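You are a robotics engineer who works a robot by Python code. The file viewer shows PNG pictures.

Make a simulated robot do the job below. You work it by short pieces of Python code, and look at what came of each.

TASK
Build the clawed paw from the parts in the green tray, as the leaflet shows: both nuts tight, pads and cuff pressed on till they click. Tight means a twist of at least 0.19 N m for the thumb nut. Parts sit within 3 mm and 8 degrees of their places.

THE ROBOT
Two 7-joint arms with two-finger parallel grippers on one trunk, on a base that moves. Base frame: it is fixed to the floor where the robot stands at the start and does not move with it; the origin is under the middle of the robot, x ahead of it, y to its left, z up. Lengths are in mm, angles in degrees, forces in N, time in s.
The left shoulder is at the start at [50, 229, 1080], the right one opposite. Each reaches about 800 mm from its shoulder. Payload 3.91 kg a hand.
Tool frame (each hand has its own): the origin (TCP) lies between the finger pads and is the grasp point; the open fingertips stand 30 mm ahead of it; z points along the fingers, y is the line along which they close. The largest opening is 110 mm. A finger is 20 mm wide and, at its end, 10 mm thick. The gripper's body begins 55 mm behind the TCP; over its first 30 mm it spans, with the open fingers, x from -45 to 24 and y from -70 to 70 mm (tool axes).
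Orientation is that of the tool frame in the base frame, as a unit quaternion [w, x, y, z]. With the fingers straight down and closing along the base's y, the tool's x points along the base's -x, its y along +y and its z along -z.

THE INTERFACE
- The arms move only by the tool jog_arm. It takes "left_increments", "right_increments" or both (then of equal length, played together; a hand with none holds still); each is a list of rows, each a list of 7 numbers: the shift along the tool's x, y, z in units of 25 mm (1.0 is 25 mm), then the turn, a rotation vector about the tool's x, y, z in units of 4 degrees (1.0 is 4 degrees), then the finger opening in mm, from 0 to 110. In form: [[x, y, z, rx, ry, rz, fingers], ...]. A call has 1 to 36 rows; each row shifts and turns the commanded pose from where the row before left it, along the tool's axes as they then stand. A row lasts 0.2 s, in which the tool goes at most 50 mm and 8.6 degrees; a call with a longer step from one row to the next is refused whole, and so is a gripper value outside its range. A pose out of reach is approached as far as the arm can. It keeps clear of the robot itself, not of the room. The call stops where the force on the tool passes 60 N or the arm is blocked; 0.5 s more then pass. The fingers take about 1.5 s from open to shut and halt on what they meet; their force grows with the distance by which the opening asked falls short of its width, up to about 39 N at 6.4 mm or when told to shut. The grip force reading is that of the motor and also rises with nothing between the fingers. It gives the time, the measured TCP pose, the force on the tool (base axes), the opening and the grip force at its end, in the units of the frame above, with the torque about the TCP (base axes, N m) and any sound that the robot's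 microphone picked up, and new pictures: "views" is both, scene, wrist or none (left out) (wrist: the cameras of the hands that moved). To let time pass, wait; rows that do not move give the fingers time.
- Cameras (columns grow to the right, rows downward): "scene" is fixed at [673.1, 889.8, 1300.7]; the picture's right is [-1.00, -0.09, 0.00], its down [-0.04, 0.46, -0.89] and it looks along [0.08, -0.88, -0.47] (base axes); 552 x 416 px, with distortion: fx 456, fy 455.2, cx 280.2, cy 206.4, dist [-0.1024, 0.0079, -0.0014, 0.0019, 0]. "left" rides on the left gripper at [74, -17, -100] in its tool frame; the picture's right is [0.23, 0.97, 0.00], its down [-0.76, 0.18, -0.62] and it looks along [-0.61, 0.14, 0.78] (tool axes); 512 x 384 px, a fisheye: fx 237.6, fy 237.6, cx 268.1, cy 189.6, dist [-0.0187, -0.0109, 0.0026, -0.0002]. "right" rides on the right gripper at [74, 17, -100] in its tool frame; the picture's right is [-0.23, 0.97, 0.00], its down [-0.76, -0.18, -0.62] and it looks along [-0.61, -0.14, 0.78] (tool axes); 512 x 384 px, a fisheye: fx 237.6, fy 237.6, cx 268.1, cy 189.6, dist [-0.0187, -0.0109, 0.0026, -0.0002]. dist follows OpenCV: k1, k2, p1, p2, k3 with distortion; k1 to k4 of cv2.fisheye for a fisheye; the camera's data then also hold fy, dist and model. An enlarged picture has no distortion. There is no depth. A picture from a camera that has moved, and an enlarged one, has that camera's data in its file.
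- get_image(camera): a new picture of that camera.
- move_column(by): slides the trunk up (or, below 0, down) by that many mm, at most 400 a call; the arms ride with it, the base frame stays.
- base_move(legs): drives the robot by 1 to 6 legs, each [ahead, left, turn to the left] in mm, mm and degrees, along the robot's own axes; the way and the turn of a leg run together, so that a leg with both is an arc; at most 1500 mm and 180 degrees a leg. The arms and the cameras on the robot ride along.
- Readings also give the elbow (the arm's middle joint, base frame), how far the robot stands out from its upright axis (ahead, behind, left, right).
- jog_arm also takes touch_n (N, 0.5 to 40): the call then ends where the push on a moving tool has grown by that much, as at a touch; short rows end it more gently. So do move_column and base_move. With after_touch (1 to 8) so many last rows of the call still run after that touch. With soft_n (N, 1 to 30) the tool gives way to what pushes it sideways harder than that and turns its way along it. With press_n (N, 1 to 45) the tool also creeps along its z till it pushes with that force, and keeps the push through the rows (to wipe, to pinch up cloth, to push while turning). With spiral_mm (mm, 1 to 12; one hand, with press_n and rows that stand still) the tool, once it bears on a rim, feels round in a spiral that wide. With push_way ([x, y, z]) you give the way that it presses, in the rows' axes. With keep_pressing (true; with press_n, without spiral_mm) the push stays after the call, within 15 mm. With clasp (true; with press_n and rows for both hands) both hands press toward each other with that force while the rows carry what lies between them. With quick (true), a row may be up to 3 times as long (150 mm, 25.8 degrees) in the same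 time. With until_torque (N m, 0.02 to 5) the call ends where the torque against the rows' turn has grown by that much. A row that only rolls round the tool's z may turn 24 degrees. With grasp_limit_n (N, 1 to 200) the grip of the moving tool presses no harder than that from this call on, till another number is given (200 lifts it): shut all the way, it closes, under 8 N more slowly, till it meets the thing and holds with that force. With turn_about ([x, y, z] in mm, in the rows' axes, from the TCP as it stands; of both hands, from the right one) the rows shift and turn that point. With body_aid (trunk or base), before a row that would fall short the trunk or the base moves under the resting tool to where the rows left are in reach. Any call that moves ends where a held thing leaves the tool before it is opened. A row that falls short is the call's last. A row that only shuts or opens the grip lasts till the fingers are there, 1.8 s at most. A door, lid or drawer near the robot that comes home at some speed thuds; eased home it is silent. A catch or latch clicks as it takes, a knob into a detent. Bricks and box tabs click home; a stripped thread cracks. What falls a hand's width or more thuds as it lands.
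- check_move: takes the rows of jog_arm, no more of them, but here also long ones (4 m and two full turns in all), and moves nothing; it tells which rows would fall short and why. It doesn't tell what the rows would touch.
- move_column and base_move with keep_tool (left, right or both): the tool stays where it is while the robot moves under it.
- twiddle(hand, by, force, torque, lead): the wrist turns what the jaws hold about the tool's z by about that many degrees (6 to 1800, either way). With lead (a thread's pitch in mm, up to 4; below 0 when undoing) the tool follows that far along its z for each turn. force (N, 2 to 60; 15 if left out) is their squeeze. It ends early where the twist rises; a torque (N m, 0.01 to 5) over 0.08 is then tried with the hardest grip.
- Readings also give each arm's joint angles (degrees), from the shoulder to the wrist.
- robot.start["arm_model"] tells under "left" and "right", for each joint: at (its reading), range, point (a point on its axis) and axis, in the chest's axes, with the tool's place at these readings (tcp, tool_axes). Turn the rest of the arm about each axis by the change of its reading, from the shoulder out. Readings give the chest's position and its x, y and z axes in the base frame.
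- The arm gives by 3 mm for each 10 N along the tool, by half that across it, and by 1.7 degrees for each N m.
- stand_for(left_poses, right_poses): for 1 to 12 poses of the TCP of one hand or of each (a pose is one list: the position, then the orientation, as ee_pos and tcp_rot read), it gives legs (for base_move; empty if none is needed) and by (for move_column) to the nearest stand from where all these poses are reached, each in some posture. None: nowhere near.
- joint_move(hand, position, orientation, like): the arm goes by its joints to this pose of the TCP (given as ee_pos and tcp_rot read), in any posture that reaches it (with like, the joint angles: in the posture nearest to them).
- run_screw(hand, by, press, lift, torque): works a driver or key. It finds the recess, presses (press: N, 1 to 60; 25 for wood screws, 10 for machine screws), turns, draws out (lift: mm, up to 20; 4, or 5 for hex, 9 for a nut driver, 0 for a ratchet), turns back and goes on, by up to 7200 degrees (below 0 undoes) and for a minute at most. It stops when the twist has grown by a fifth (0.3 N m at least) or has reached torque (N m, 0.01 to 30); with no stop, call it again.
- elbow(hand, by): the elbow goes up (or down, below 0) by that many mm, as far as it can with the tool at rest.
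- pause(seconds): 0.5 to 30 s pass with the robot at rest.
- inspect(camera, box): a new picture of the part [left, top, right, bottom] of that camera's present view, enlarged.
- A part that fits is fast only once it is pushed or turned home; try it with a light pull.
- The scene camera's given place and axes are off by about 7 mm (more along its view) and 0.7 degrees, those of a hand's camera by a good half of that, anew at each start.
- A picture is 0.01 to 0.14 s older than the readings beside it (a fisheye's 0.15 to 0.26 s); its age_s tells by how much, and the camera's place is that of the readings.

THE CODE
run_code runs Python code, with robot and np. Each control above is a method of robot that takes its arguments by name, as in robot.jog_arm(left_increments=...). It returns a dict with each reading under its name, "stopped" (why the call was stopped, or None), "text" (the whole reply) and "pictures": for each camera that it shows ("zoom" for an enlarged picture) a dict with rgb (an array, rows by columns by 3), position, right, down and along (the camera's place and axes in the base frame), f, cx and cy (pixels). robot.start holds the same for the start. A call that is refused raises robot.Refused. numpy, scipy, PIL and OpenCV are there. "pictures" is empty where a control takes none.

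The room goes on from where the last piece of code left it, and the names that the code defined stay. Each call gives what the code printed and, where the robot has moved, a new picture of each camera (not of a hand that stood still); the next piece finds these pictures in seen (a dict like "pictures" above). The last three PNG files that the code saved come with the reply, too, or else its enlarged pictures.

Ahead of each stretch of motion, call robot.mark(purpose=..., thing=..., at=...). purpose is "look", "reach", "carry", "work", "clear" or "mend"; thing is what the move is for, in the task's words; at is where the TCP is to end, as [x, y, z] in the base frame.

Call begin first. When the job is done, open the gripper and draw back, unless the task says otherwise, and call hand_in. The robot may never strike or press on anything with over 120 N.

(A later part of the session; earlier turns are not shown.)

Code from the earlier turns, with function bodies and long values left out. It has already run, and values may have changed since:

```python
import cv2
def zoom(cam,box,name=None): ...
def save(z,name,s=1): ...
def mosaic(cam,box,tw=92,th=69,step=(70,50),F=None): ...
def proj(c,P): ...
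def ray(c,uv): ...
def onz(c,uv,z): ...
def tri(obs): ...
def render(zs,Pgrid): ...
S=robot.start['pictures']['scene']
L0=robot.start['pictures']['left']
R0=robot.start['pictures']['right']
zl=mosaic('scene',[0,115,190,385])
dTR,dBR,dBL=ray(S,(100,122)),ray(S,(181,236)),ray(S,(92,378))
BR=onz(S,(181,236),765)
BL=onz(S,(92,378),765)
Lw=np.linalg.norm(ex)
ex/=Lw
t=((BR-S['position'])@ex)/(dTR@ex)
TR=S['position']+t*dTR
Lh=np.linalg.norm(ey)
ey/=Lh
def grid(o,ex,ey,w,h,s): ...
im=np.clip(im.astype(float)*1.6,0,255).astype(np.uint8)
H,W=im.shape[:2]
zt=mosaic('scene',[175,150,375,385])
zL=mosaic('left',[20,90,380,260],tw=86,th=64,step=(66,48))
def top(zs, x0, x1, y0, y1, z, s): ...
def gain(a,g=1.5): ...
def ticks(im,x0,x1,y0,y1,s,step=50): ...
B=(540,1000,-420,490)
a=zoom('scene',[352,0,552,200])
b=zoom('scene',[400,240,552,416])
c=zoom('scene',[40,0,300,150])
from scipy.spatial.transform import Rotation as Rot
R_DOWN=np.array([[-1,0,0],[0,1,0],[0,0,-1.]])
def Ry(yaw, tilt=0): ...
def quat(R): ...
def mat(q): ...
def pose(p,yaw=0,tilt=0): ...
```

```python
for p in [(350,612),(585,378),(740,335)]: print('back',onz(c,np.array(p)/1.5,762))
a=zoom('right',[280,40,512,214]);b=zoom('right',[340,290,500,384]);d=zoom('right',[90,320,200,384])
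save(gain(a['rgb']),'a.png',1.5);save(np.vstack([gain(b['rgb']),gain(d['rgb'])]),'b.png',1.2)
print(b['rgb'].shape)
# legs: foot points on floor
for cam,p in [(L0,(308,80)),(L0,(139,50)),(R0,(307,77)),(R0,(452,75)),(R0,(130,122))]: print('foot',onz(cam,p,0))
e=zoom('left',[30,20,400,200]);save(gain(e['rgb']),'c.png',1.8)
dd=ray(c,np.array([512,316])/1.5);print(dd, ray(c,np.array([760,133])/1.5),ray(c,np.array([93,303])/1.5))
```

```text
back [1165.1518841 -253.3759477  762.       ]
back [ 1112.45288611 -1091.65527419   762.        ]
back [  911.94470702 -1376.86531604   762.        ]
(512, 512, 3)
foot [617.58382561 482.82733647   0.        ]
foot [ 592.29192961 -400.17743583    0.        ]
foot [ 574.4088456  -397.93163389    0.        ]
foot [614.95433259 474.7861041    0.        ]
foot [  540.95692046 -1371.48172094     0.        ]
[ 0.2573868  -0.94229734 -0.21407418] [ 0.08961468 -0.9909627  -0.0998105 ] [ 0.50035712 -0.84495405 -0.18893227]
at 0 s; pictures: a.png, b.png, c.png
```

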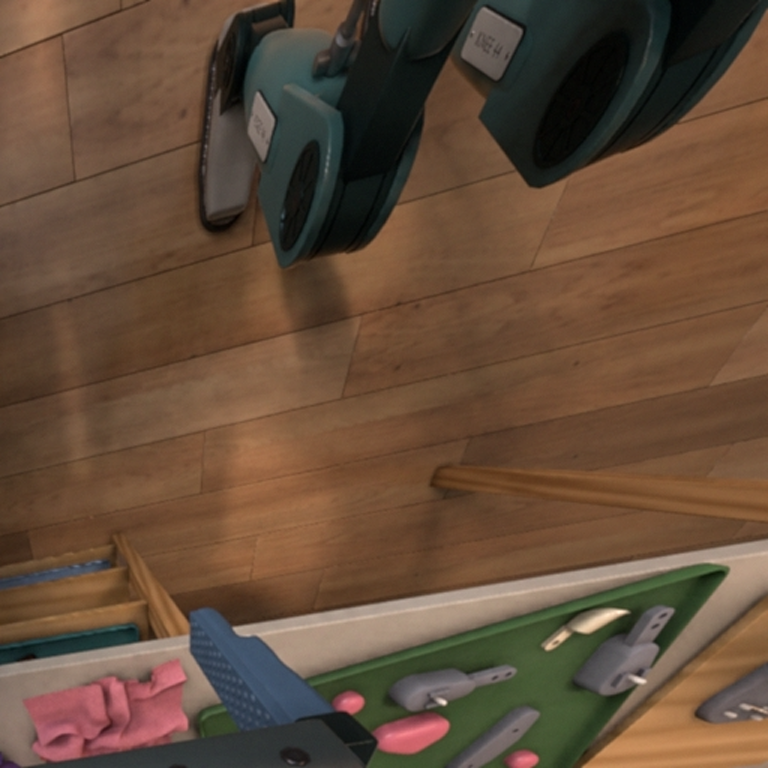

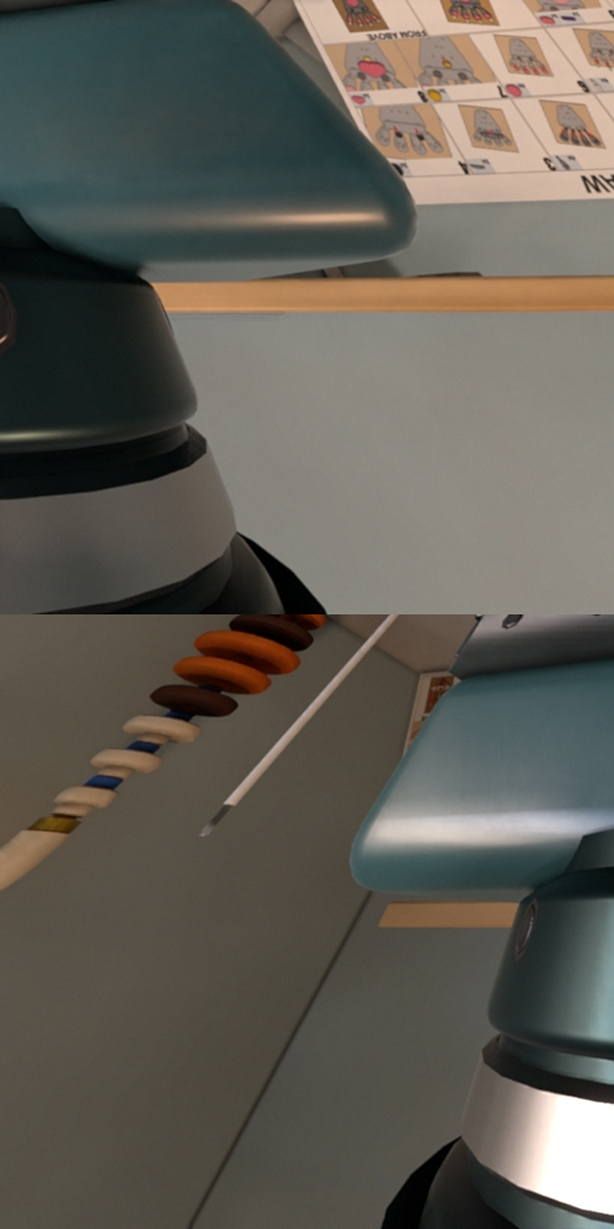

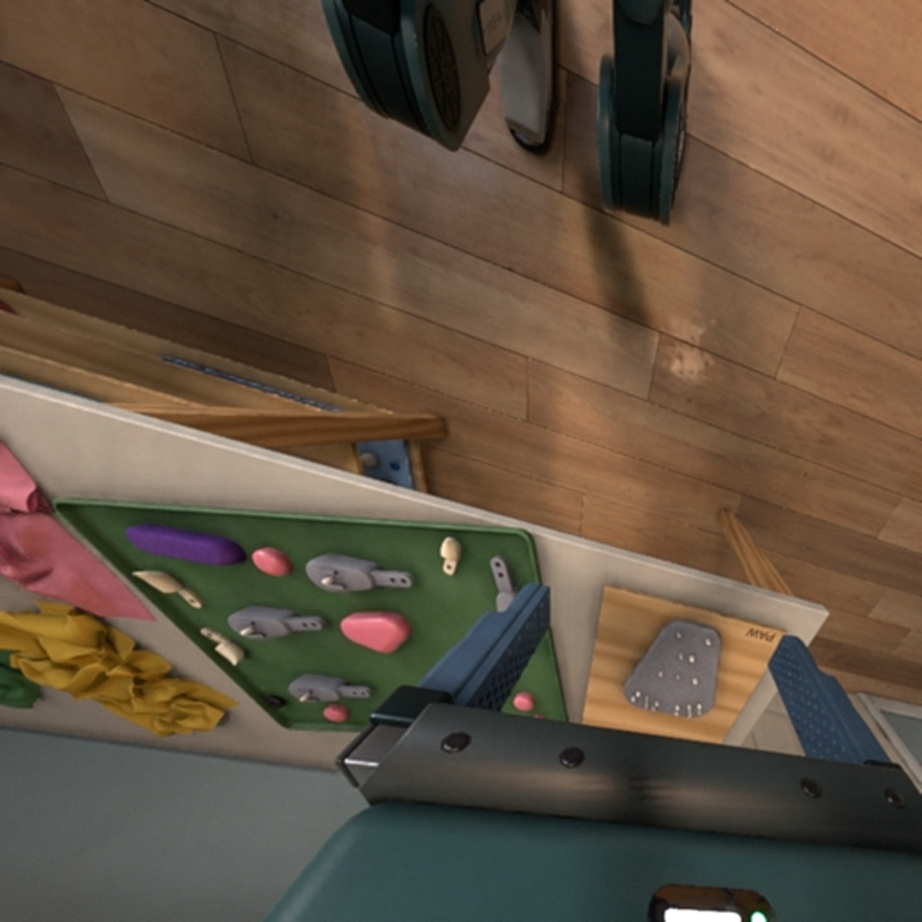

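```python
AM=robot.start['arm_model']['left']
Q0=np.array(AM['at']);PT=np.array(AM['point']);AX=np.array(AM['axis']);AX/=np.linalg.norm(AX,axis=1)[:,None];RNG=np.array(AM['range'])
T0=np.array(AM['tcp']);RT0=np.array(AM['tool_axes']).T
def rod(a,t):
    K=np.array([[0,-a[2],a[1]],[a[2],0,-a[0]],[-a[1],a[0],0]]);return np.eye(3)+np.sin(t)*K+(1-np.cos(t))*K@K
def fk(q):
    R=np.eye(3);t=np.zeros(3);ps=[];ax=[]
    for i in range(7):
        ps.append(R@PT[i]+t);ax.append(R@AX[i])
        Ri=rod(AX[i],np.radians(q[i]-Q0[i]));t=R@(PT[i]-Ri@PT[i])+t;R=R@Ri
    return R@T0+t,R@RT0,np.array(ps),np.array(ax)
def ik(p,Rd,q0,n=150,mid=0.02):
    q=np.array(q0,float)
    for it in range(n):
        t,R,ps,ax=fk(q)
        e=np.r_[(p-t)/300,Rot.from_matrix(Rd@R.T).as_rotvec()]
        J=np.vstack([np.cross(ax,t-ps).T/300,ax.T])
        Jp=J.T@np.linalg.inv(J@J.T+1e-3*np.eye(6))
        g=-((q-RNG.mean(1))/(RNG[:,1]-RNG[:,0])*2)**5*mid*5
        dq=Jp@e+(np.eye(7)-Jp@J)@g
        dq=dq*min(1,0.25/np.abs(dq).max())
        q=np.clip(q+np.degrees(dq),RNG[:,0]+1,RNG[:,1]-1)
        if np.linalg.norm(e)<1e-4 and it>25:break
    return q,np.linalg.norm(e[:3])*300,np.degrees(np.linalg.norm(e[3:])),ps
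def toch(p,R,b,cz=1080):
    Rb=Rot.from_euler('z',b[2],degrees=True).as_matrix();return Rb.T@(np.array(p,float)-[b[0],b[1],cz]),Rb.T@R
TG={'toeA':([680,65,810],10),'toeB':([665,-120,810],-82),'toeC':([760,-250,810],-80),'toeD':([890,-230,810],-80),'bar':([800,20,800],75),
'nut1':([945,-165,800],-20),'nut2':([940,-330,800],-30),'claw1':([615,5,800],170),'claw1m':([615,5,800],-190),'claw2':([880,-70,800],-170),'claw2p':([880,-70,800],190),'claw3':([835,-335,800],40),'claw4':([735,-345,800],-175),
'pad3':([950,-240,800],-20),'cuff':([670,-290,800],-90),'cuffp':([670,-290,800],0),
'T1':([850,400,820],15),'T4':([840,240,820],-21),'C1':([900,420,850],15),'C4':([885,225,850],-21),'cuffT':([650,330,820],-90),'cuffT0':([650,330,820],0)}
for b in [(375,0,0),(350,-130,-30),(350,-100,-45),(330,-120,-40)]:
    print(b)
    for k,(p,yaw) in TG.items():
        q=Q0.copy();pc,Rc=toch([700,200,900],Ry(0),b);q=ik(pc,Rc,q)[0]
        for s in np.linspace(0,1,7)[1:]:
            pc,Rc=toch(np.array([700,200,900])*(1-s)+s*np.array(p),Ry(yaw*s),b);q,e1,e2,ps=ik(pc,Rc,q,n=40)
        print('  ',k,np.round(q).astype(int),round(e1,1),round(e2,1),'elbz',round(ps[3][2]+1080))
```

```text
(375, 0, 0)
   toeA [  87   28 -104  126 -101   79  -71] 0.0 0.0 elbz 1060
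   toeB [  89   -8 -104   98  -93   77 -155] 0.0 0.0 elbz 1069
   toeC [  81  -22  -97   45  -94   83 -171] 111.2 21.4 elbz 1033
   toeD [  81  -22  -95   20  -93   82 -171] 229.2 60.4 elbz 1032
   bar [  86   18 -101   96  -95   78  -26] 0.0 0.0 elbz 1055
   nut1 [  81  -18  -95   17  -92   81 -153] 161.0 14.0 elbz 1030
   nut2 [  80  -17  -96   17  -94   82 -149] 331.5 28.2 elbz 1027
   claw1 [  85   12 -105  127 -104   80  107] 0.0 0.0 elbz 1046
   claw1m [ 114   -2 -126  127  -91   47 -171] 0.8 77.1 elbz 1193
   claw2 [  84   -4 -100   59  -90   79 -171] 1.1 115.2 elbz 1047
   claw2p [ 84  -4 -99  59 -91  80  74] 0.0 0.0 elbz 1044
   claw3 [ 78 -22 -92   3 -98  84 -82] 367.2 32.1 elbz 1019
   claw4 [  80  -22 -102   36  -94   78 -171] 257.1 124.5 elbz 1027
   pad3 [  80  -22  -93    3  -94   81 -154] 215.2 18.0 elbz 1029
   cuff [  77  -22  -98   55  -99   84 -171] 155.6 21.1 elbz 1015
   cuffp [  74  -22  -95   54 -103   87  -87] 155.4 15.2 elbz 1003
   T1 [  81   65  -91   89  -94   81 -141] 0.0 0.0 elbz 1057
   T4 [  86   50  -97  100  -94   80 -150] 0.0 0.0 elbz 1063
   C1 [  87   58  -93   73  -90   84 -149] 0.0 0.0 elbz 1069
   C4 [  90   43  -97   89  -90   83 -155] 0.0 0.0 elbz 1077
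   cuffT [  76   90  -94  138 -103   79 -171] 0.4 49.7 elbz 1074
   cuffT0 [  66   90  -83  138 -103   79 -131] 0.0 0.0 elbz 1074
(350, -130, -30)
   toeA [  33  109  -66  143 -112   61  -88] 59.6 8.5 elbz 1155
   toeB [  78   53  -98  141 -109   85 -142] 0.0 0.0 elbz 1033
   toeC [  86   33  -99  107  -97   80 -155] 0.0 0.0 elbz 1055
   toeD [  87   36 -100   85  -92   78 -171] 0.1 9.3 elbz 1062
   bar [  41   86  -59  127 -104   78  -33] 0.0 0.0 elbz 1056
   nut1 [  79   44  -89   80  -97   82 -133] 0.0 0.0 elbz 1033
   nut2 [  82   12  -94   45  -91   81 -146] 0.0 0.0 elbz 1038
   claw1 [  38   92  -77  143 -127   78   95] 127.1 19.9 elbz 1076
   claw1m [ -45  146  -16  143 -163   30 -171] 137.7 43.5 elbz 1247
   claw2 [  82   64  -96  106  -98   78 -171] 0.7 106.3 elbz 1055
   claw2p [  63   64  -72  106 -103   86   81] 0.0 0.0 elbz 1013
   claw3 [ 83  18 -95  75 -95  81 -52] 0.0 0.0 elbz 1039
   claw4 [  90   13 -106   90  -90   74 -171] 0.6 77.0 elbz 1075
   pad3 [  81   30  -92   66  -94   81 -133] 0.0 0.0 elbz 1038
   cuff [  87   19 -104  110  -98   77 -148] 0.0 0.0 elbz 1059
   cuffp [  84   20 -101  110 -100   80  -58] 0.0 0.0 elbz 1044
   T1 [  71  113  -95   78  -78   69 -171] 0.0 1.1 elbz 1111
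   T4 [  56  112  -81  108  -85   65 -171] 0.1 4.6 elbz 1137
   C1 [  72  103  -88   61  -79   78 -171] 0.1 7.2 elbz 1097
   C4 [  55  106  -71  101  -84   74 -171] 0.1 4.5 elbz 1123
   cuffT [  69  146 -105  123  -89   59 -171] 10.4 94.5 elbz 1164
   cuffT0 [  61  146 -105  123  -84   52 -171] 0.6 7.4 elbz 1195
(350, -100, -45)
   toeA [  34  131  -86  143 -121   44  -82] 124.2 16.0 elbz 1235
   toeB [  60   66  -82  143 -114   90 -135] 31.1 5.7 elbz 1009
   toeC [  78   49  -91  116 -102   84 -148] 0.0 0.0 elbz 1034
   toeD [  81   55  -92   97  -96   81 -171] 0.0 2.1 elbz 1049
   bar [  39  108  -69  135 -101   60  -26] 0.0 0.0 elbz 1144
   nut1 [  66   63  -74   93 -101   85 -127] 0.0 0.0 elbz 1020
   nut2 [  80   34  -89   64  -95   82 -135] 0.0 0.0 elbz 1033
   claw1 [  47  128 -103  143 -138   63   93] 249.0 34.6 elbz 1197
   claw1m [ -64  102 -146  143 -163  114 -117] 603.6 123.3 elbz 1127
   claw2 [  39   83  -53  116 -101   80 -171] 0.7 102.0 elbz 1046
   claw2p [  47   84  -62  116 -100   79   87] 0.0 0.0 elbz 1052
   claw3 [ 79  36 -90  87 -99  83 -44] 0.0 0.0 elbz 1029
   claw4 [  93   28 -110   99  -91   71 -171] 0.5 68.4 elbz 1087
   pad3 [  74   51  -83   81  -99   84 -125] 0.0 0.0 elbz 1025
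   cuff [  83   34 -100  117 -102   80 -140] 0.0 0.0 elbz 1045
   cuffp [  80   34  -97  117 -103   83  -50] 0.0 0.0 elbz 1030
   T1 [  83  134 -104   82  -82   72 -171] 0.1 3.0 elbz 1102
   T4 [  69  133  -98  113  -86   62 -171] 0.1 6.7 elbz 1149
   C1 [  87  126  -98   67  -84   81 -171] 0.1 7.9 elbz 1086
   C4 [  73  127  -92  107  -84   72 -171] 0.1 5.5 elbz 1130
   cuffT [  49  146 -120  128  -87   35 -171] 66.0 85.1 elbz 1235
   cuffT0 [  50  146 -121  125  -76   36 -171] 68.9 10.6 elbz 1230
(330, -120, -40)
   toeA [  36  123  -79  143 -113   50  -89] 69.8 9.3 elbz 1204
   toeB [  61   66  -82  143 -112   89 -144] 10.8 2.0 elbz 1013
   toeC [  80   47  -93  112 -100   83 -154] 0.0 0.0 elbz 1039
   toeD [  85   50  -97   90  -93   79 -171] 0.1 8.1 elbz 1059
   bar [ 40 101 -65 129 -99  65 -33] 0.0 0.0 elbz 1117
   nut1 [  72   57  -80   85  -99   84 -133] 0.0 0.0 elbz 1025
   nut2 [  81   27  -91   55  -94   81 -142] 0.0 0.0 elbz 1036
   claw1 [  45  111  -91  143 -130   66   94] 161.4 23.2 elbz 1144
   claw1m [ -15  146  -54  143 -163   29 -171] 237.0 63.9 elbz 1316
   claw2 [  60   78  -72  109 -100   81 -171] 0.8 107.7 elbz 1042
   claw2p [  52   77  -64  109 -101   82   81] 0.0 0.0 elbz 1033
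   claw3 [ 80  32 -91  81 -97  82 -50] 0.0 0.0 elbz 1032
   claw4 [  92   26 -109   96  -90   72 -171] 0.5 74.2 elbz 1082
   pad3 [  78   44  -86   72  -97   83 -132] 0.0 0.0 elbz 1031
   cuff [  84   33 -101  115 -101   80 -146] 0.0 0.0 elbz 1048
   cuffp [  80   33  -96  115 -103   83  -57] 0.0 0.0 elbz 1030
   T1 [  84  124 -103   75  -82   74 -171] 0.1 4.2 elbz 1091
   T4 [  70  123  -95  107  -86   66 -171] 0.1 8.2 elbz 1130
   C1 [  87  114  -98   58  -83   82 -171] 0.1 10.7 elbz 1082
   C4 [  72  117  -88  100  -84   74 -171] 0.1 7.6 elbz 1119
   cuffT [  63  146 -111  122  -88   52 -171] 56.6 88.1 elbz 1186
   cuffT0 [  58  146 -112  120  -79   46 -171] 46.2 7.6 elbz 1205
at 0 s; pictures: none, as the robot has not moved
```

```python
def sf(ps,hand='left'):
    try:
        r=robot.stand_for(**{hand+'_poses':ps});return r['text'].replace('\n',' ')
    except Exception as e: return str(e)
for p in [(800,230,810),(850,230,810),(900,230,810),(950,230,810),(1000,230,810),(1050,230,810),(1100,230,810),(950,0,810),(1000,0,810),(950,-200,810),(950,-330,810)]:
    print(p,sf([pose(p)]),'|R',sf([pose(p)],'right'))
brd=[pose([900,420,850],15),pose([840,240,820],-21),pose([650,330,820])]
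for k in ['toeA','toeB','toeC','toeD','nut1','nut2','claw1','claw2','claw3','claw4','pad3','cuff']:
    print(k,sf(brd+[pose(*TG[k])]),'|R',sf(brd+[pose(*TG[k])],'right'))
for dx in [100,130,150,170]:
    r=robot.check_move(left_increments=[[-dx/25,0,250/25,0,0,0,110]]);print(dx,r['text'])
```

```text
(800, 230, 810) legs: [[300.0, 0.0, 0.0]] by: 0.0 |R legs: [[300.0, 300.0, 0.0]] by: 0.0
(850, 230, 810) legs: [[375.0, 0.0, 0.0]] by: 0.0 |R legs: [[375.0, 225.0, 0.0]] by: 0.0
(900, 230, 810) legs: [[375.0, 0.0, 0.0]] by: 0.0 |R legs: [[375.0, 225.0, 0.0], [0.0, 0.0, 15.0]] by: 0.0
(950, 230, 810) legs: [[375.0, 0.0, 0.0], [0.0, 0.0, -15.0]] by: 0.0 |R legs: [[375.0, 225.0, 0.0], [0.0, 0.0, 30.0]] by: 0.0
(1000, 230, 810) legs: [[375.0, 75.0, 0.0], [0.0, 0.0, -30.0]] by: 0.0 |R legs: [[300.0, 225.0, 0.0], [0.0, 0.0, 60.0]] by: 0.0
(1050, 230, 810) legs: [[375.0, 75.0, 0.0], [0.0, 0.0, -60.0]] by: -200.0 |R legs: [[375.0, 150.0, 0.0], [0.0, 0.0, 60.0]] by: -200.0
(1100, 230, 810) legs: [[375.0, 225.0, 0.0], [0.0, 0.0, -90.0]] by: -100.0 |R legs: [[750.0, 825.0, 0.0]] by: 0.0
(950, 0, 810) legs: [[375.0, -75.0, 0.0], [0.0, 0.0, -15.0]] by: 0.0 |R legs: [[375.0, 150.0, 0.0], [0.0, 0.0, 15.0]] by: 0.0
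(1000, 0, 810) legs: [[300.0, 0.0, 0.0], [0.0, 0.0, -60.0]] by: 0.0 |R legs: [[375.0, 225.0, 0.0], [0.0, 0.0, 30.0]] by: 0.0
(950, -200, 810) legs: [[300.0, -75.0, 0.0], [0.0, 0.0, -60.0]] by: 0.0 |R legs: [[375.0, 0.0, 0.0], [0.0, 0.0, 15.0]] by: 0.0
(950, -330, 810) legs: [[300.0, -150.0, 0.0], [0.0, 0.0, -60.0]] by: -100.0 |R legs: [[375.0, 0.0, 0.0], [0.0, 0.0, 15.0]] by: 0.0
toeA legs: [[375.0, 75.0, 0.0]] by: 0.0 |R legs: [[300.0, 375.0, 0.0], [0.0, 0.0, 30.0]] by: 0.0
toeB legs: [[375.0, 75.0, 0.0]] by: 0.0 |R legs: [[300.0, 375.0, 0.0], [0.0, 0.0, 30.0]] by: 0.0
toeC legs: [[375.0, -75.0, 0.0], [0.0, 0.0, -15.0]] by: 0.0 |R legs: [[300.0, 225.0, 0.0], [0.0, 0.0, 60.0]] by: 0.0
toeD legs: [[300.0, 0.0, 0.0], [0.0, 0.0, -60.0]] by: 0.0 |R legs: [[375.0, 225.0, 0.0], [0.0, 0.0, 30.0]] by: 0.0
nut1 legs: [[300.0, 0.0, 0.0], [0.0, 0.0, -60.0]] by: 0.0 |R legs: [[375.0, 225.0, 0.0], [0.0, 0.0, 30.0]] by: 0.0
nut2 legs: [[375.0, 75.0, 0.0], [0.0, 0.0, -90.0]] by: 0.0 |R legs: [[375.0, 75.0, 0.0], [0.0, 0.0, 60.0]] by: -200.0
claw1 legs: [[375.0, 75.0, 0.0]] by: 0.0 |R legs: [[300.0, 375.0, 0.0], [0.0, 0.0, 30.0]] by: 0.0
claw2 legs: [[375.0, -75.0, 0.0], [0.0, 0.0, -15.0]] by: 0.0 |R legs: [[300.0, 225.0, 0.0], [0.0, 0.0, 60.0]] by: 0.0
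claw3 legs: [[300.0, 0.0, 0.0], [0.0, 0.0, -60.0]] by: 0.0 |R legs: [[375.0, 225.0, 0.0], [0.0, 0.0, 30.0]] by: 0.0
claw4 legs: [[300.0, 0.0, 0.0], [0.0, 0.0, -60.0]] by: 0.0 |R legs: [[375.0, 225.0, 0.0], [0.0, 0.0, 30.0]] by: 0.0
pad3 legs: [[375.0, 75.0, 0.0], [0.0, 0.0, -90.0]] by: 0.0 |R legs: [[375.0, 150.0, 0.0], [0.0, 0.0, 60.0]] by: -200.0
cuff legs: [[375.0, -75.0, 0.0], [0.0, 0.0, -15.0]] by: 0.0 |R legs: [[300.0, 225.0, 0.0], [0.0, 0.0, 60.0]] by: 0.0
100 every row is in reach
130 every row is in reach
150 every row is in reach
170 left hand would fall short: row 1 (row 1: joint 7 at its end (1 is at the shoulder); short by 29.0 mm and 0.0 degrees; no clear posture reaches the last pose from here; it does with the base 100.0 mm ahead and 0.0 to the left; it does with the tool turned by [21.0, -21.0, 0.0] degrees about the base axes; with body_aid the robot looks for a place from which the rows are in reach)
at 0 s; pictures: scene
```

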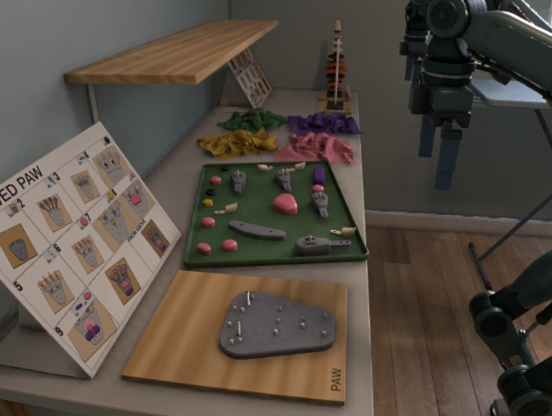

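```python
def rows_rel(p0,R0_,poses,g):
    out=[]
    for i,(p,R) in enumerate(poses):
        d=R0_.T@(np.array(p,float)-p0)/25;w=np.degrees(Rot.from_matrix(R0_.T@R).as_rotvec())/4
        out.append([float(v) for v in np.r_[d,w,g[i] if hasattr(g,'__len__') else g]]);p0=np.array(p,float);R0_=R
    return out
def sim(b,seq,hand='right',dz=0):
    p0=np.array(robot.start[hand+'_ee_pos']);Rr=mat(robot.start[hand+'_tcp_rot'])
    ps=[];last=None
    for p,yaw in seq:
        if last is None: pts=[(np.array(p,float),yaw)]
        else:
            n=max(2,int(abs(yaw-last[1])/60)+1);pts=[(last[0]+(np.array(p)-last[0])*s,last[1]+(yaw-last[1])*s) for s in np.linspace(0,1,n+1)[1:]]
        for pp,yy in pts:
            pc,Rc=toch(pp,Ry(yy),b,cz=dz);ps.append((pc,Rc))
        last=(np.array(p,float),yaw)
    return robot.check_move(**{hand+'_increments':rows_rel(p0,Rr,ps,60)})['text'][:330]
home=([800,-50,900],-20)
T1=([850,400,820],15);T4=([840,240,820],-21);C1=([900,420,850],15)
tests={'toeA':[([680,65,810],10),T1],'toeB':[([665,-120,810],-82),T4],'toeC':[([760,-250,810],-80),T4],'toeD':[([890,-230,810],-80),T1],
'bar':[([800,20,800],-15),([790,330,820],-3)],'bar90':[([800,20,800],-105),([790,330,820],-93)],'nut2':[([940,-330,800],-50),([790,370,830],-3)],'claw1':[([615,5,800],-190),C1],'claw2':[([880,-70,800],-170),C1],
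'claw3':[([835,-335,800],40),C1],'claw3m':[([835,-335,800],-320),C1],'claw4':[([735,-345,800],-175),C1],'pad4':[([670,-210,800],-60),C1],'cuff':[([670,-290,800],-90),([650,330,820],-93)],'cuff0':[([670,-290,800],0),([650,330,820],-3)]}
for b,dz in [((375,225,30),0),((375,225,30),180),((375,300,5),0)]:
    print(b,dz)
    for k,s in tests.items(): print('  ',k,sim(b,[home]+s,dz=dz))
```

```text
of the arm reaches the last pose; with body_aid the robot looks for a place from which the rows are in reach)
(375, 225, 30) 180
   toeA right hand would fall short: row 3, 4, 5 (row 3: joint 2, 3 at its end (1 is at the shoulder); short by 18.0 mm and 3.0 degrees; another posture of the arm reaches the last pose; with body_aid the robot looks for a place from which the rows are in reach)
   toeB right hand would fall short: row 5 (row 5: joint 2, 3 at its end (1 is at the shoulder); short by 140.0 mm and 21.0 degrees; another posture of the arm reaches the last pose; with body_aid the robot looks for a place from which the rows are in reach)
   toeC right hand would fall short: row 5 (row 5: joint 2, 3 at its end (1 is at the shoulder); short by 87.0 mm and 10.0 degrees; another posture of the arm reaches the last pose; with body_aid the robot looks for a place from which the rows are in reach)
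   toeD right hand would fall short: row 3, 5 (row 3: joint 7 at its end (1 is at the shoulder); short by 16.0 mm and 4.0 degrees; another posture of the arm reaches the last pose; with body_aid the robot looks for a place from which the rows are in reach)
   bar right hand would fall short: row 4, 5 (row 4: joint 2, 3 at its end (1 is at the shoulder); short by 47.0 mm and 2.0 degrees; another posture of the arm reaches the last pose; with body_aid the robot looks for a place from which the rows are in reach)
   bar90 right hand would fall short: row 3, 4, 5 (row 3: joint 3, 7 at its end (1 is at the shoulder); short by 19.0 mm and 13.0 degrees; another posture of the arm reaches the last pose; with body_aid the robot looks for a place from which the rows are in reach)
   nut2 right hand would fall short: row 3, 5 (row 3: joint 7 at its end (1 is at the shoulder); short by 14.0 mm and 1.0 degrees; another posture of the arm reaches the last pose; with body_aid the robot looks for a place from which the rows are in reach)
   claw1 right hand would fall short: row 3, 4, 5, 6, 7, 8 (row 3: joint 3, 7 at its end (1 is at the shoulder); short by 25.0 mm and 19.0 degrees; another posture of the arm reaches the last pose; with body_aid the robot looks for a place from which the rows are in reach)
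   claw2 right hand would fall short: row 3, 4, 5, 6, 7, 8 (row 3: joint 3, 7 at its end (1 is at the shoulder); short by 24.0 mm and 28.0 degrees; another posture of the arm reaches the last pose; with body_aid the robot looks for a place from which the rows are in reach)
   claw3 right hand would fall short: row 5 (row 5: joint 2, 3 at its end (1 is at the shoulder); short by 203.0 mm and 6.0 degrees; another posture of the arm reaches the last pose; with body_aid the robot looks for a place from which the rows are in reach)
   claw3m right hand would fall short: row 5, 6, 7, 8, 9, 10, 11, 12, 13 (row 5: joint 5, 7 at its end (1 is at the shoulder); short by 16.0 mm and 16.0 degrees; another posture of the arm reaches the last pose; with body_aid the robot looks for a place from which the rows are in reach)
   claw4 right hand would fall short: row 4, 5, 6, 7, 8 (row 4: joint 1, 5 at its end (1 is at the shoulder); short by 82.0 mm and 40.0 degrees; another posture of the arm reaches the last pose; with body_aid the robot looks for a place from which the rows are in reach)
   pad4 right hand would fall short: row 5 (row 5: joint 2, 3 at its end (1 is at the shoulder); short by 321.0 mm and 36.0 degrees; another posture of the arm reaches the last pose; with body_aid the robot looks for a place from which the rows are in reach)
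   cuff right hand would fall short: row 5 (row 5: joint 2, 3 at its end (1 is at the shoulder); short by 297.0 mm and 1.0 degrees; another posture of the arm reaches the last pose; with body_aid the robot looks for a place from which the rows are in reach)
   cuff0 right hand would fall short: row 5 (row 5: joint 2, 3 at its end (1 is at the shoulder); short by 296.0 mm and 1.0 degrees; another posture of the arm reaches the last pose; with body_aid the robot looks for a place from which the rows are in reach)
(375, 300, 5) 0
   toeA right hand would fall short: row 3, 4, 5 (row 3: the arm would meet the robot's body; short by 88.0 mm and 14.0 degrees; another posture of the arm reaches the last pose; with body_aid the robot looks for a place from which the rows are in reach)
   toeB right hand would fall short: row 4, 5 (row 4: the arm would meet the robot's body; short by 57.0 mm and 9.0 degrees; another posture of the arm reaches the last pose; with body_aid the robot looks for a place from which the rows are in reach)
   toeC right hand would fall short: row 5 (row 5: the arm would meet the robot's body; short by 221.0 mm and 27.0 degrees; another posture of the arm reaches the last pose; with body_aid the robot looks for a place from which the rows are in reach)
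   toeD right hand would fall short: row 3, 4, 5 (row 3: joint 7 at its end (1 is at the shoulder); short by 58.0 mm and 16.0 degrees; another posture of the arm reaches the last pose; with body_aid the robot looks for a place from which the rows are in reach)
   bar right hand would fall short: row 4, 5 (row 4: the arm would meet the robot's body; short by 152.0 mm and 5.0 degrees; another posture of the arm reaches the last pose; with body_aid the robot looks for a place from which the rows are in reach)
   bar90 right hand would fall short: row 2, 3, 4, 5 (row 2: the arm would meet the robot's body; short by 3.0 mm and 2.0 degrees; another posture of the arm reaches the last pose; with body_aid the robot looks for a place from which the rows are in reach)
   nut2 right hand would fall short: row 3, 4, 5 (row 3: joint 7 at its end (1 is at the shoulder); short by 53.0 mm and 5.0 degrees; another posture of the arm reaches the last pose; with body_aid the robot looks for a place from which the rows are in reach)
   claw1 right hand would fall short: row 2, 3, 4, 5, 6, 7, 8 (row 2: the arm would meet the robot's body; short by 8.0 mm and 6.0 degrees; another posture of the arm reaches the last pose; with body_aid the robot looks for a place from which the rows are in reach)
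   claw2 right hand would fall short: row 2, 3, 4, 5, 6, 7, 8 (row 2: joint 2, 7 at its end (1 is at the shoulder); short by 5.0 mm and 5.0 degrees; another posture of the arm reaches the last pose; with body_aid the robot looks for a place from which the rows are in reach)
   claw3 right hand would fall short: row 5 (row 5: the arm would meet the robot's body; short by 368.0 mm and 12.0 degrees; another posture of the arm reaches the last pose; with body_aid the robot looks for a place from which the rows are in reach)
   claw3m right hand would fall short: row 3, 4, 5, 6, 10, 11, 12, 13 (row 3: joint 7 at its end (1 is at the shoulder); short by 49.0 mm and 48.0 degrees; another posture of the arm reaches the last pose; with body_aid the robot looks for a place from which the rows are in reach)
   claw4 right hand would fall short: row 3, 4, 5, 6, 7, 8 (row 3: joint 7 at its end (1 is at the shoulder); short by 86.0 mm and 42.0 degrees; another posture of the arm reaches the last pose; with body_aid the robot looks for a place from which the rows are in reach)
   pad4 right hand would fall short: row 4, 5 (row 4: the arm would meet the robot's body; short by 119.0 mm and 14.0 degrees; another posture of the arm reaches the last pose; with body_aid the robot looks for a place from which the rows are in reach)
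   cuff right hand would fall short: row 4, 5 (row 4: the arm would meet the robot's body; short by 8.0 mm and 0.0 degrees; another posture of the arm reaches the last pose; with body_aid the robot looks for a place from which the rows are in reach)
   cuff0 right hand would fall short: row 4, 5 (row 4: joint 3, 4 at its end (1 is at the shoulder); short by 10.0 mm and 0.0 degrees; another posture of the arm reaches the last pose; with body_aid the robot looks for a place from which the rows are in reach)
at 0 s; pictures: scene
```

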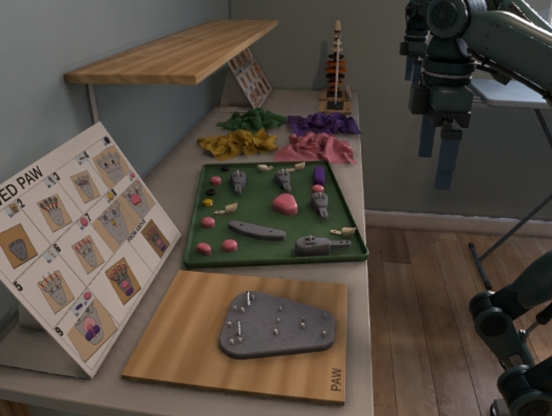

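```python
def short(t): return t.replace('left hand would fall short','FS').replace(' (1 is at the shoulder)','')[:150]
def T(p,y): return (p,y)
for b in [(360,-20,-10),(340,0,-10),(320,0,-15)]:
    print(b)
    for k,s in {'A':[T([700,120,900],10),T([680,70,810],10),T([690,70,870],10),T([840,245,870],-21),T([840,245,820],-21)],
            'AB':[T([700,120,900],10),T([680,70,810],10),T([840,245,840],-21),T([660,-100,870],-82),T([660,-100,810],-82),T([700,-100,870],-82),T([860,295,830],-9)],
            'claw1':[T([700,120,900],0),T([615,5,800],-10),T([900,420,850],195)]}.items():
        print('  ',k,short(sim(b,s,'left')))
home=T([820,250,900],90)
T1=([850,400,820],195);T4=([840,240,820],159);C1=([900,420,850],195)
tests={'toeC':[([755,-220,810],100),T4],'toeD':[([880,-190,810],100),T1],
'bar':[([800,20,800],70),([790,330,820],87)],'nut2':[([937,-328,800],30),([790,370,830],90)],'claw1':[([615,5,800],-10),C1],'claw2':[([870,-70,800],10),C1],
'claw3':[([835,-335,800],220),C1],'claw4':[([735,-345,800],5),C1],'pad4':[([670,-205,800],0),C1],'cuff':[([670,-285,800],90),([650,330,820],87)],'main':[([745,-110,800],60),([730,330,820],87)]}
for b,dz in [((360,-120,-30),0),((340,-130,-35),0),((360,-120,-30),150)]:
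    print(b,dz)
    for k,s in tests.items(): print('  ',k,short(sim(b,[home]+s,'left',dz=dz)))
```

```text
(360, -20, -10)
   A every row is in reach
   AB every row is in reach
   claw1 every row is in reach
(340, 0, -10)
   A every row is in reach
   AB every row is in reach
   claw1 every row is in reach
(320, 0, -15)
   A every row is in reach
   AB every row is in reach
   claw1 every row is in reach
(360, -120, -30) 0
   toeC every row is in reach
   toeD every row is in reach
   bar every row is in reach
   nut2 every row is in reach
   claw1 FS: row 2, 3, 4, 5 (row 2: joint 4 at its end; short by 13.0 mm and 3.0 degrees; another posture of the arm reaches the last pose; with body_aid the r
   claw2 every row is in reach
   claw3 every row is in reach
   claw4 every row is in reach
   pad4 every row is in reach
   cuff FS: row 4, 5 (row 4: joint 4 at its end; short by 122.0 mm and 0.0 degrees; another posture of the arm reaches the last pose; with body_aid the robot 
   main every row is in reach
(340, -130, -35) 0
   toeC every row is in reach
   toeD every row is in reach
   bar every row is in reach
   nut2 every row is in reach
   claw1 FS: row 3, 4, 5 (row 3: joint 4 at its end; short by 162.0 mm and 48.0 degrees; another posture of the arm reaches the last pose; with body_aid the ro
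   claw2 every row is in reach
   claw3 every row is in reach
   claw4 every row is in reach
   pad4 every row is in reach
   cuff FS: row 4, 5 (row 4: joint 4 at its end; short by 141.0 mm and 1.0 degrees; another posture of the arm reaches the last pose; with body_aid the robot 
   main every row is in reach
(360, -120, -30) 150
   toeC every row is in reach
   toeD every row is in reach
   bar every row is in reach
   nut2 FS: row 3 (row 3: the arm is stretched; short by 5.0 mm and 0.0 degrees; another posture of the arm reaches the last pose; with body_aid the robot loo
   claw1 every row is in reach
   claw2 every row is in reach
   claw3 every row is in reach
   claw4 every row is in reach
   pad4 every row is in reach
   cuff FS: row 4, 5 (row 4: the arm would meet the robot's body; short by 79.0 mm and 0.0 degrees; another posture of the arm reaches the last pose; with bod
   main every row is in reach
at 0 s; pictures: scene
```

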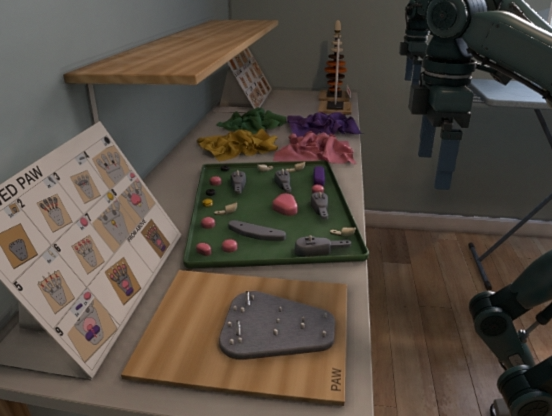

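```python
P,res=tri([(c,np.array([760,133])/1.5),(d,np.array([388,904-614])/1.2)]);print('shelf far corner',P,res)
print('near corner',onz(c,np.array([512,316])/1.5,P[2]),onz(c,np.array([93,303])/1.5,P[2]))
for u in [200,400,600]:
    dd=ray(b_:=zoom('right',[340,290,500,384]),np.array([u,281])/1.2);t=(880-b_['position'][0])/dd[0];print(b_['position']+t*dd)
# rough triangulation from the two top views (z=770)
def tt(ps,pl):
    f=lambda p:np.array([1000-p[1]/1.5,490-p[0]/1.5,770])
    A=np.zeros((3,3));bb=np.zeros(3)
    for c_,p in((S,ps),(L0,pl)):
        d_=f(p)-c_['position'];d_/=np.linalg.norm(d_);M=np.eye(3)-np.outer(d_,d_);A+=M;bb+=M@c_['position']
    return np.round(np.linalg.solve(A,bb),1)
for k,a_,b2 in [('A h1',(677,601),(644,574)),('A h2',(674,581),(640,554)),('B h1',(858,527),(828,497)),('B h2',(878,524),(848,493)),('B pin',(1045,510),(984,455)),('C h1',(1071,378),(1045,344)),('C h2',(1090,373),(1065,339)),('C pin',(1262,343),(1212,280)),('D h1',(1041,179),(1016,139)),('D pin',(1234,147),(1184,75)),
 ('claw1 h',(741,562),(735,547)),('claw3 h',(1282,283),(1283,261)),('claw4 h',(1264,371),(1263,350)),('nut2',(1270,80),(1263,47)),('stud1',(272,306),(172,245)),('stud2',(394,313),(297,251)),('cuffpin',(252,526),(195,492))]:
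    print(k,tt(a_,b2))
```

```text
shelf far corner [  850.59599295 -1071.18513997  1101.42417652] [1.76 1.76]
near corner [ 912.69436153   12.64106096 1101.42417652] [1200.85038293   -1.41310028 1101.42417652]
[ 880.         -342.18953573 1097.04828931]
[ 880.         -180.63798367 1098.19570264]
[ 880.          -40.98355385 1099.18759255]
A h1 [604.   72.5 792.9]
A h2 [616.7  75.  793.1]
B h1 [651.2 -41.1 794.5]
B h2 [653.2 -52.9 795.1]
B pin [ 662.4 -115.3  816.4]
C h1 [ 745.6 -174.7  795.7]
C h2 [ 748.9 -187.2  795.5]
C pin [ 764.  -247.2  817. ]
D h1 [ 872.4 -156.3  795.6]
D pin [ 883.7 -231.   816.8]
claw1 h [627.8   7.6 779.1]
claw3 h [ 809.6 -341.   782.8]
claw4 h [ 752.  -327.4  783.4]
nut2 [ 939.2 -319.8  788.4]
stud1 [786.  359.1 817.1]
stud2 [781.6 285.8 818. ]
cuffpin [652.1 351.5 799. ]
at 0 s; pictures: 217_zoom.png, 218_zoom.png, 219_zoom.png
```

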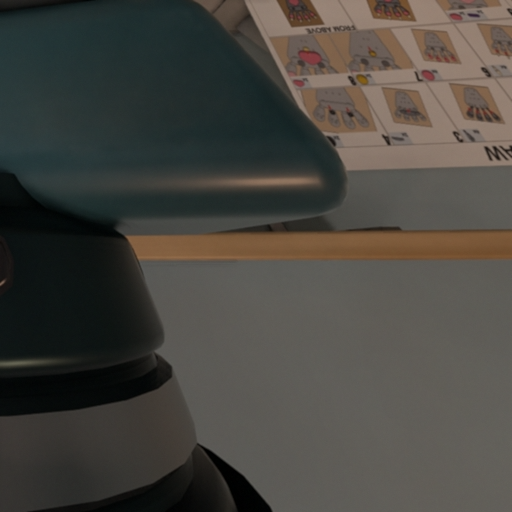

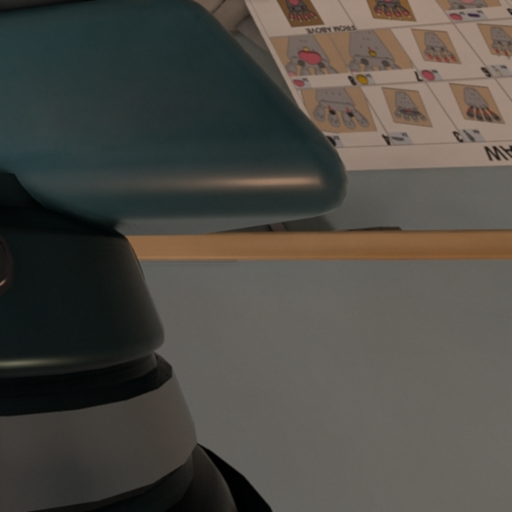

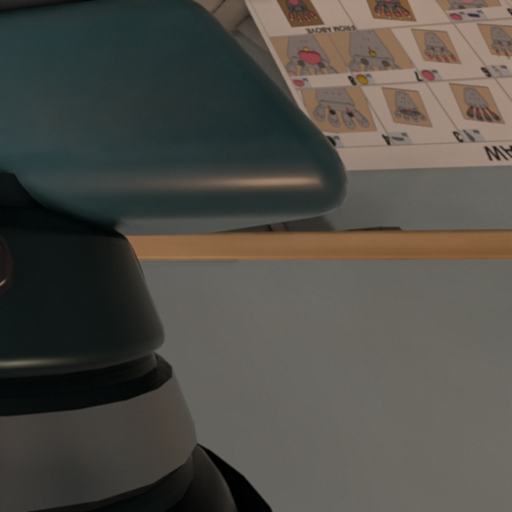

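```python
VIEWS={'v0':dict(zs=zL,cam=L0,p=np.array(robot.start['left_ee_pos']),R=mat(robot.start['left_tcp_rot']))}
robot.mark(purpose='reach',thing='first toe in the green tray',at=[865,195,1062])
r=robot.base_move(legs=[[340,15,-6]]);last=r
print(r['text'])
```

```text
time_s: 2.5
left_ee_pos: [868.1, 195.4, 1059.9]
left_tcp_rot: [0.0, 0.054, 0.999, 0.0]
left_contact_force: [-0.5, -0.4, -0.2]
left_ft_torque: [0.0, 0.03, 0.02]
left_grip_width: 109.9
left_grip_force: 0.0
left_joint angles: [107.5, 43.7, -85.1, 82.8, -79.1, 108.2, -138.5]
left_elbow: [664.7, 392.1, 1154.8]
right_ee_pos: [676.0, -583.7, 1015.8]
right_tcp_rot: [0.001, 0.054, 0.999, -0.001]
right_contact_force: [-0.7, 0.2, -0.5]
right_ft_torque: [-0.02, -0.01, 0.01]
right_grip_width: 110.1
right_grip_force: 0.1
right_joint angles: [129.2, 3.2, 112.4, 83.7, 46.8, 75.1, 107.1]
right_elbow: [607.4, -299.3, 1267.3]
trunk travel left (down, up): [-300.0, 203.0]
robot x, y, heading: [340.7, -2.2, -6.2]
stands out: [551.0, 295.0, 493.0, 611.0]
chest position: [342.3, -4.3, 1081.3]
chest axes: [[0.9941, -0.1088, -0.0003], [0.1088, 0.9941, 0.0], [0.0003, 0.0, 1.0]]
at 2 s; pictures: scene, right, left
```

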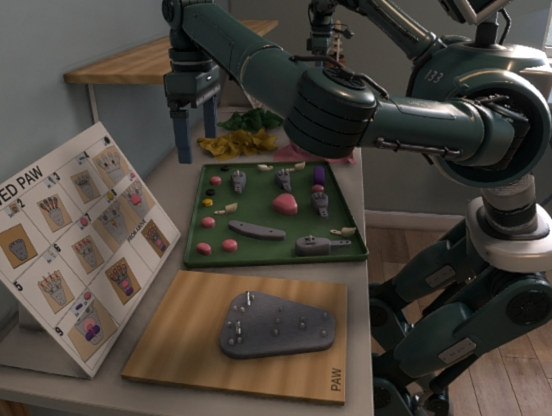

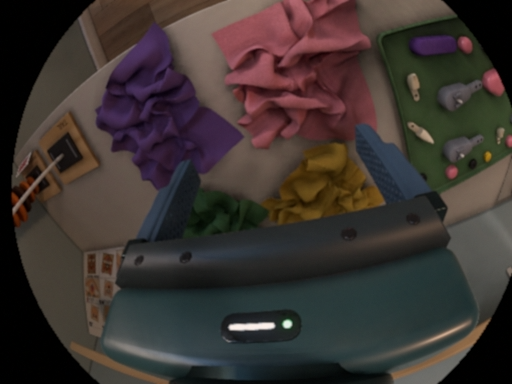

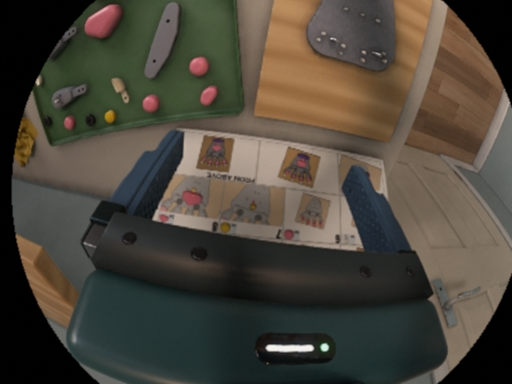

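```python
def cur(cam='left'):
    return robot.get_image(camera=cam)['pictures'][cam]
def zat(cam,c,P,w=None):
    W,H=(552,416) if cam=='scene' else (512,384)
    if w is None: w=92 if cam=='scene' else 86
    h=w*0.75 if cam=='scene' else w
    u,v=proj(c,P);x0=int(np.clip(u-w/2,0,W-w));y0=int(np.clip(v-h/2,0,H-h))
    return zoom(cam,[x0,y0,int(x0+w),int(y0+h)])
L1=seen['left'];R1=seen['right']
print({a:b for a,b in L1.items() if a!='rgb'})
z1=mosaic('left',[20,0,420,160],tw=86,th=86,step=(62,62))
VIEWS['v1']=dict(zs=z1,cam=L1,p=np.array(last['left_ee_pos']),R=mat(last['left_tcp_rot']))
zr1=mosaic('right',[370,10,512,200],tw=86,th=86,step=(56,56))
print({a:b for a,b in z1[3].items() if a!='rgb'},z1[3]['rgb'].shape)
B=(560,1000,-400,470)
save(ticks(gain(top(z1,*B,785,1.6)),*B,1.6),'a.png');save(ticks(gain(top(zr1,560,1000,-420,100,785,1.8)),560,1000,-420,100,1.8),'b.png')
za=zoom('left',[185,122,247,184]);save(gain(za['rgb'][::-1,::-1]),'c.png',2)
```

```text
{'position': array([ 794.5,  186.5, 1160.6]), 'right': array([-1.222e-01,  9.925e-01, -4.000e-04]), 'down': array([0.7772, 0.096 , 0.6219]), 'along': array([ 0.6173,  0.0758, -0.7831]), 'f': 237.6, 'cx': 268.1, 'cy': 189.6, 'fy': 237.6, 'dist': array([-0.0187, -0.0109,  0.0026, -0.0002]), 'model': 'fisheye', 'age_s': 0.155}
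{'position': array([ 794.5,  186.5, 1160.6]), 'right': array([-1.222e-01,  9.925e-01, -4.000e-04]), 'down': array([0.7772, 0.096 , 0.6219]), 'along': array([ 0.6173,  0.0758, -0.7831]), 'f': 819.8, 'cx': 348.0, 'cy': 896.7, 'age_s': 0.155} (512, 512, 3)
at 2 s; pictures: a.png, b.png, c.png
```

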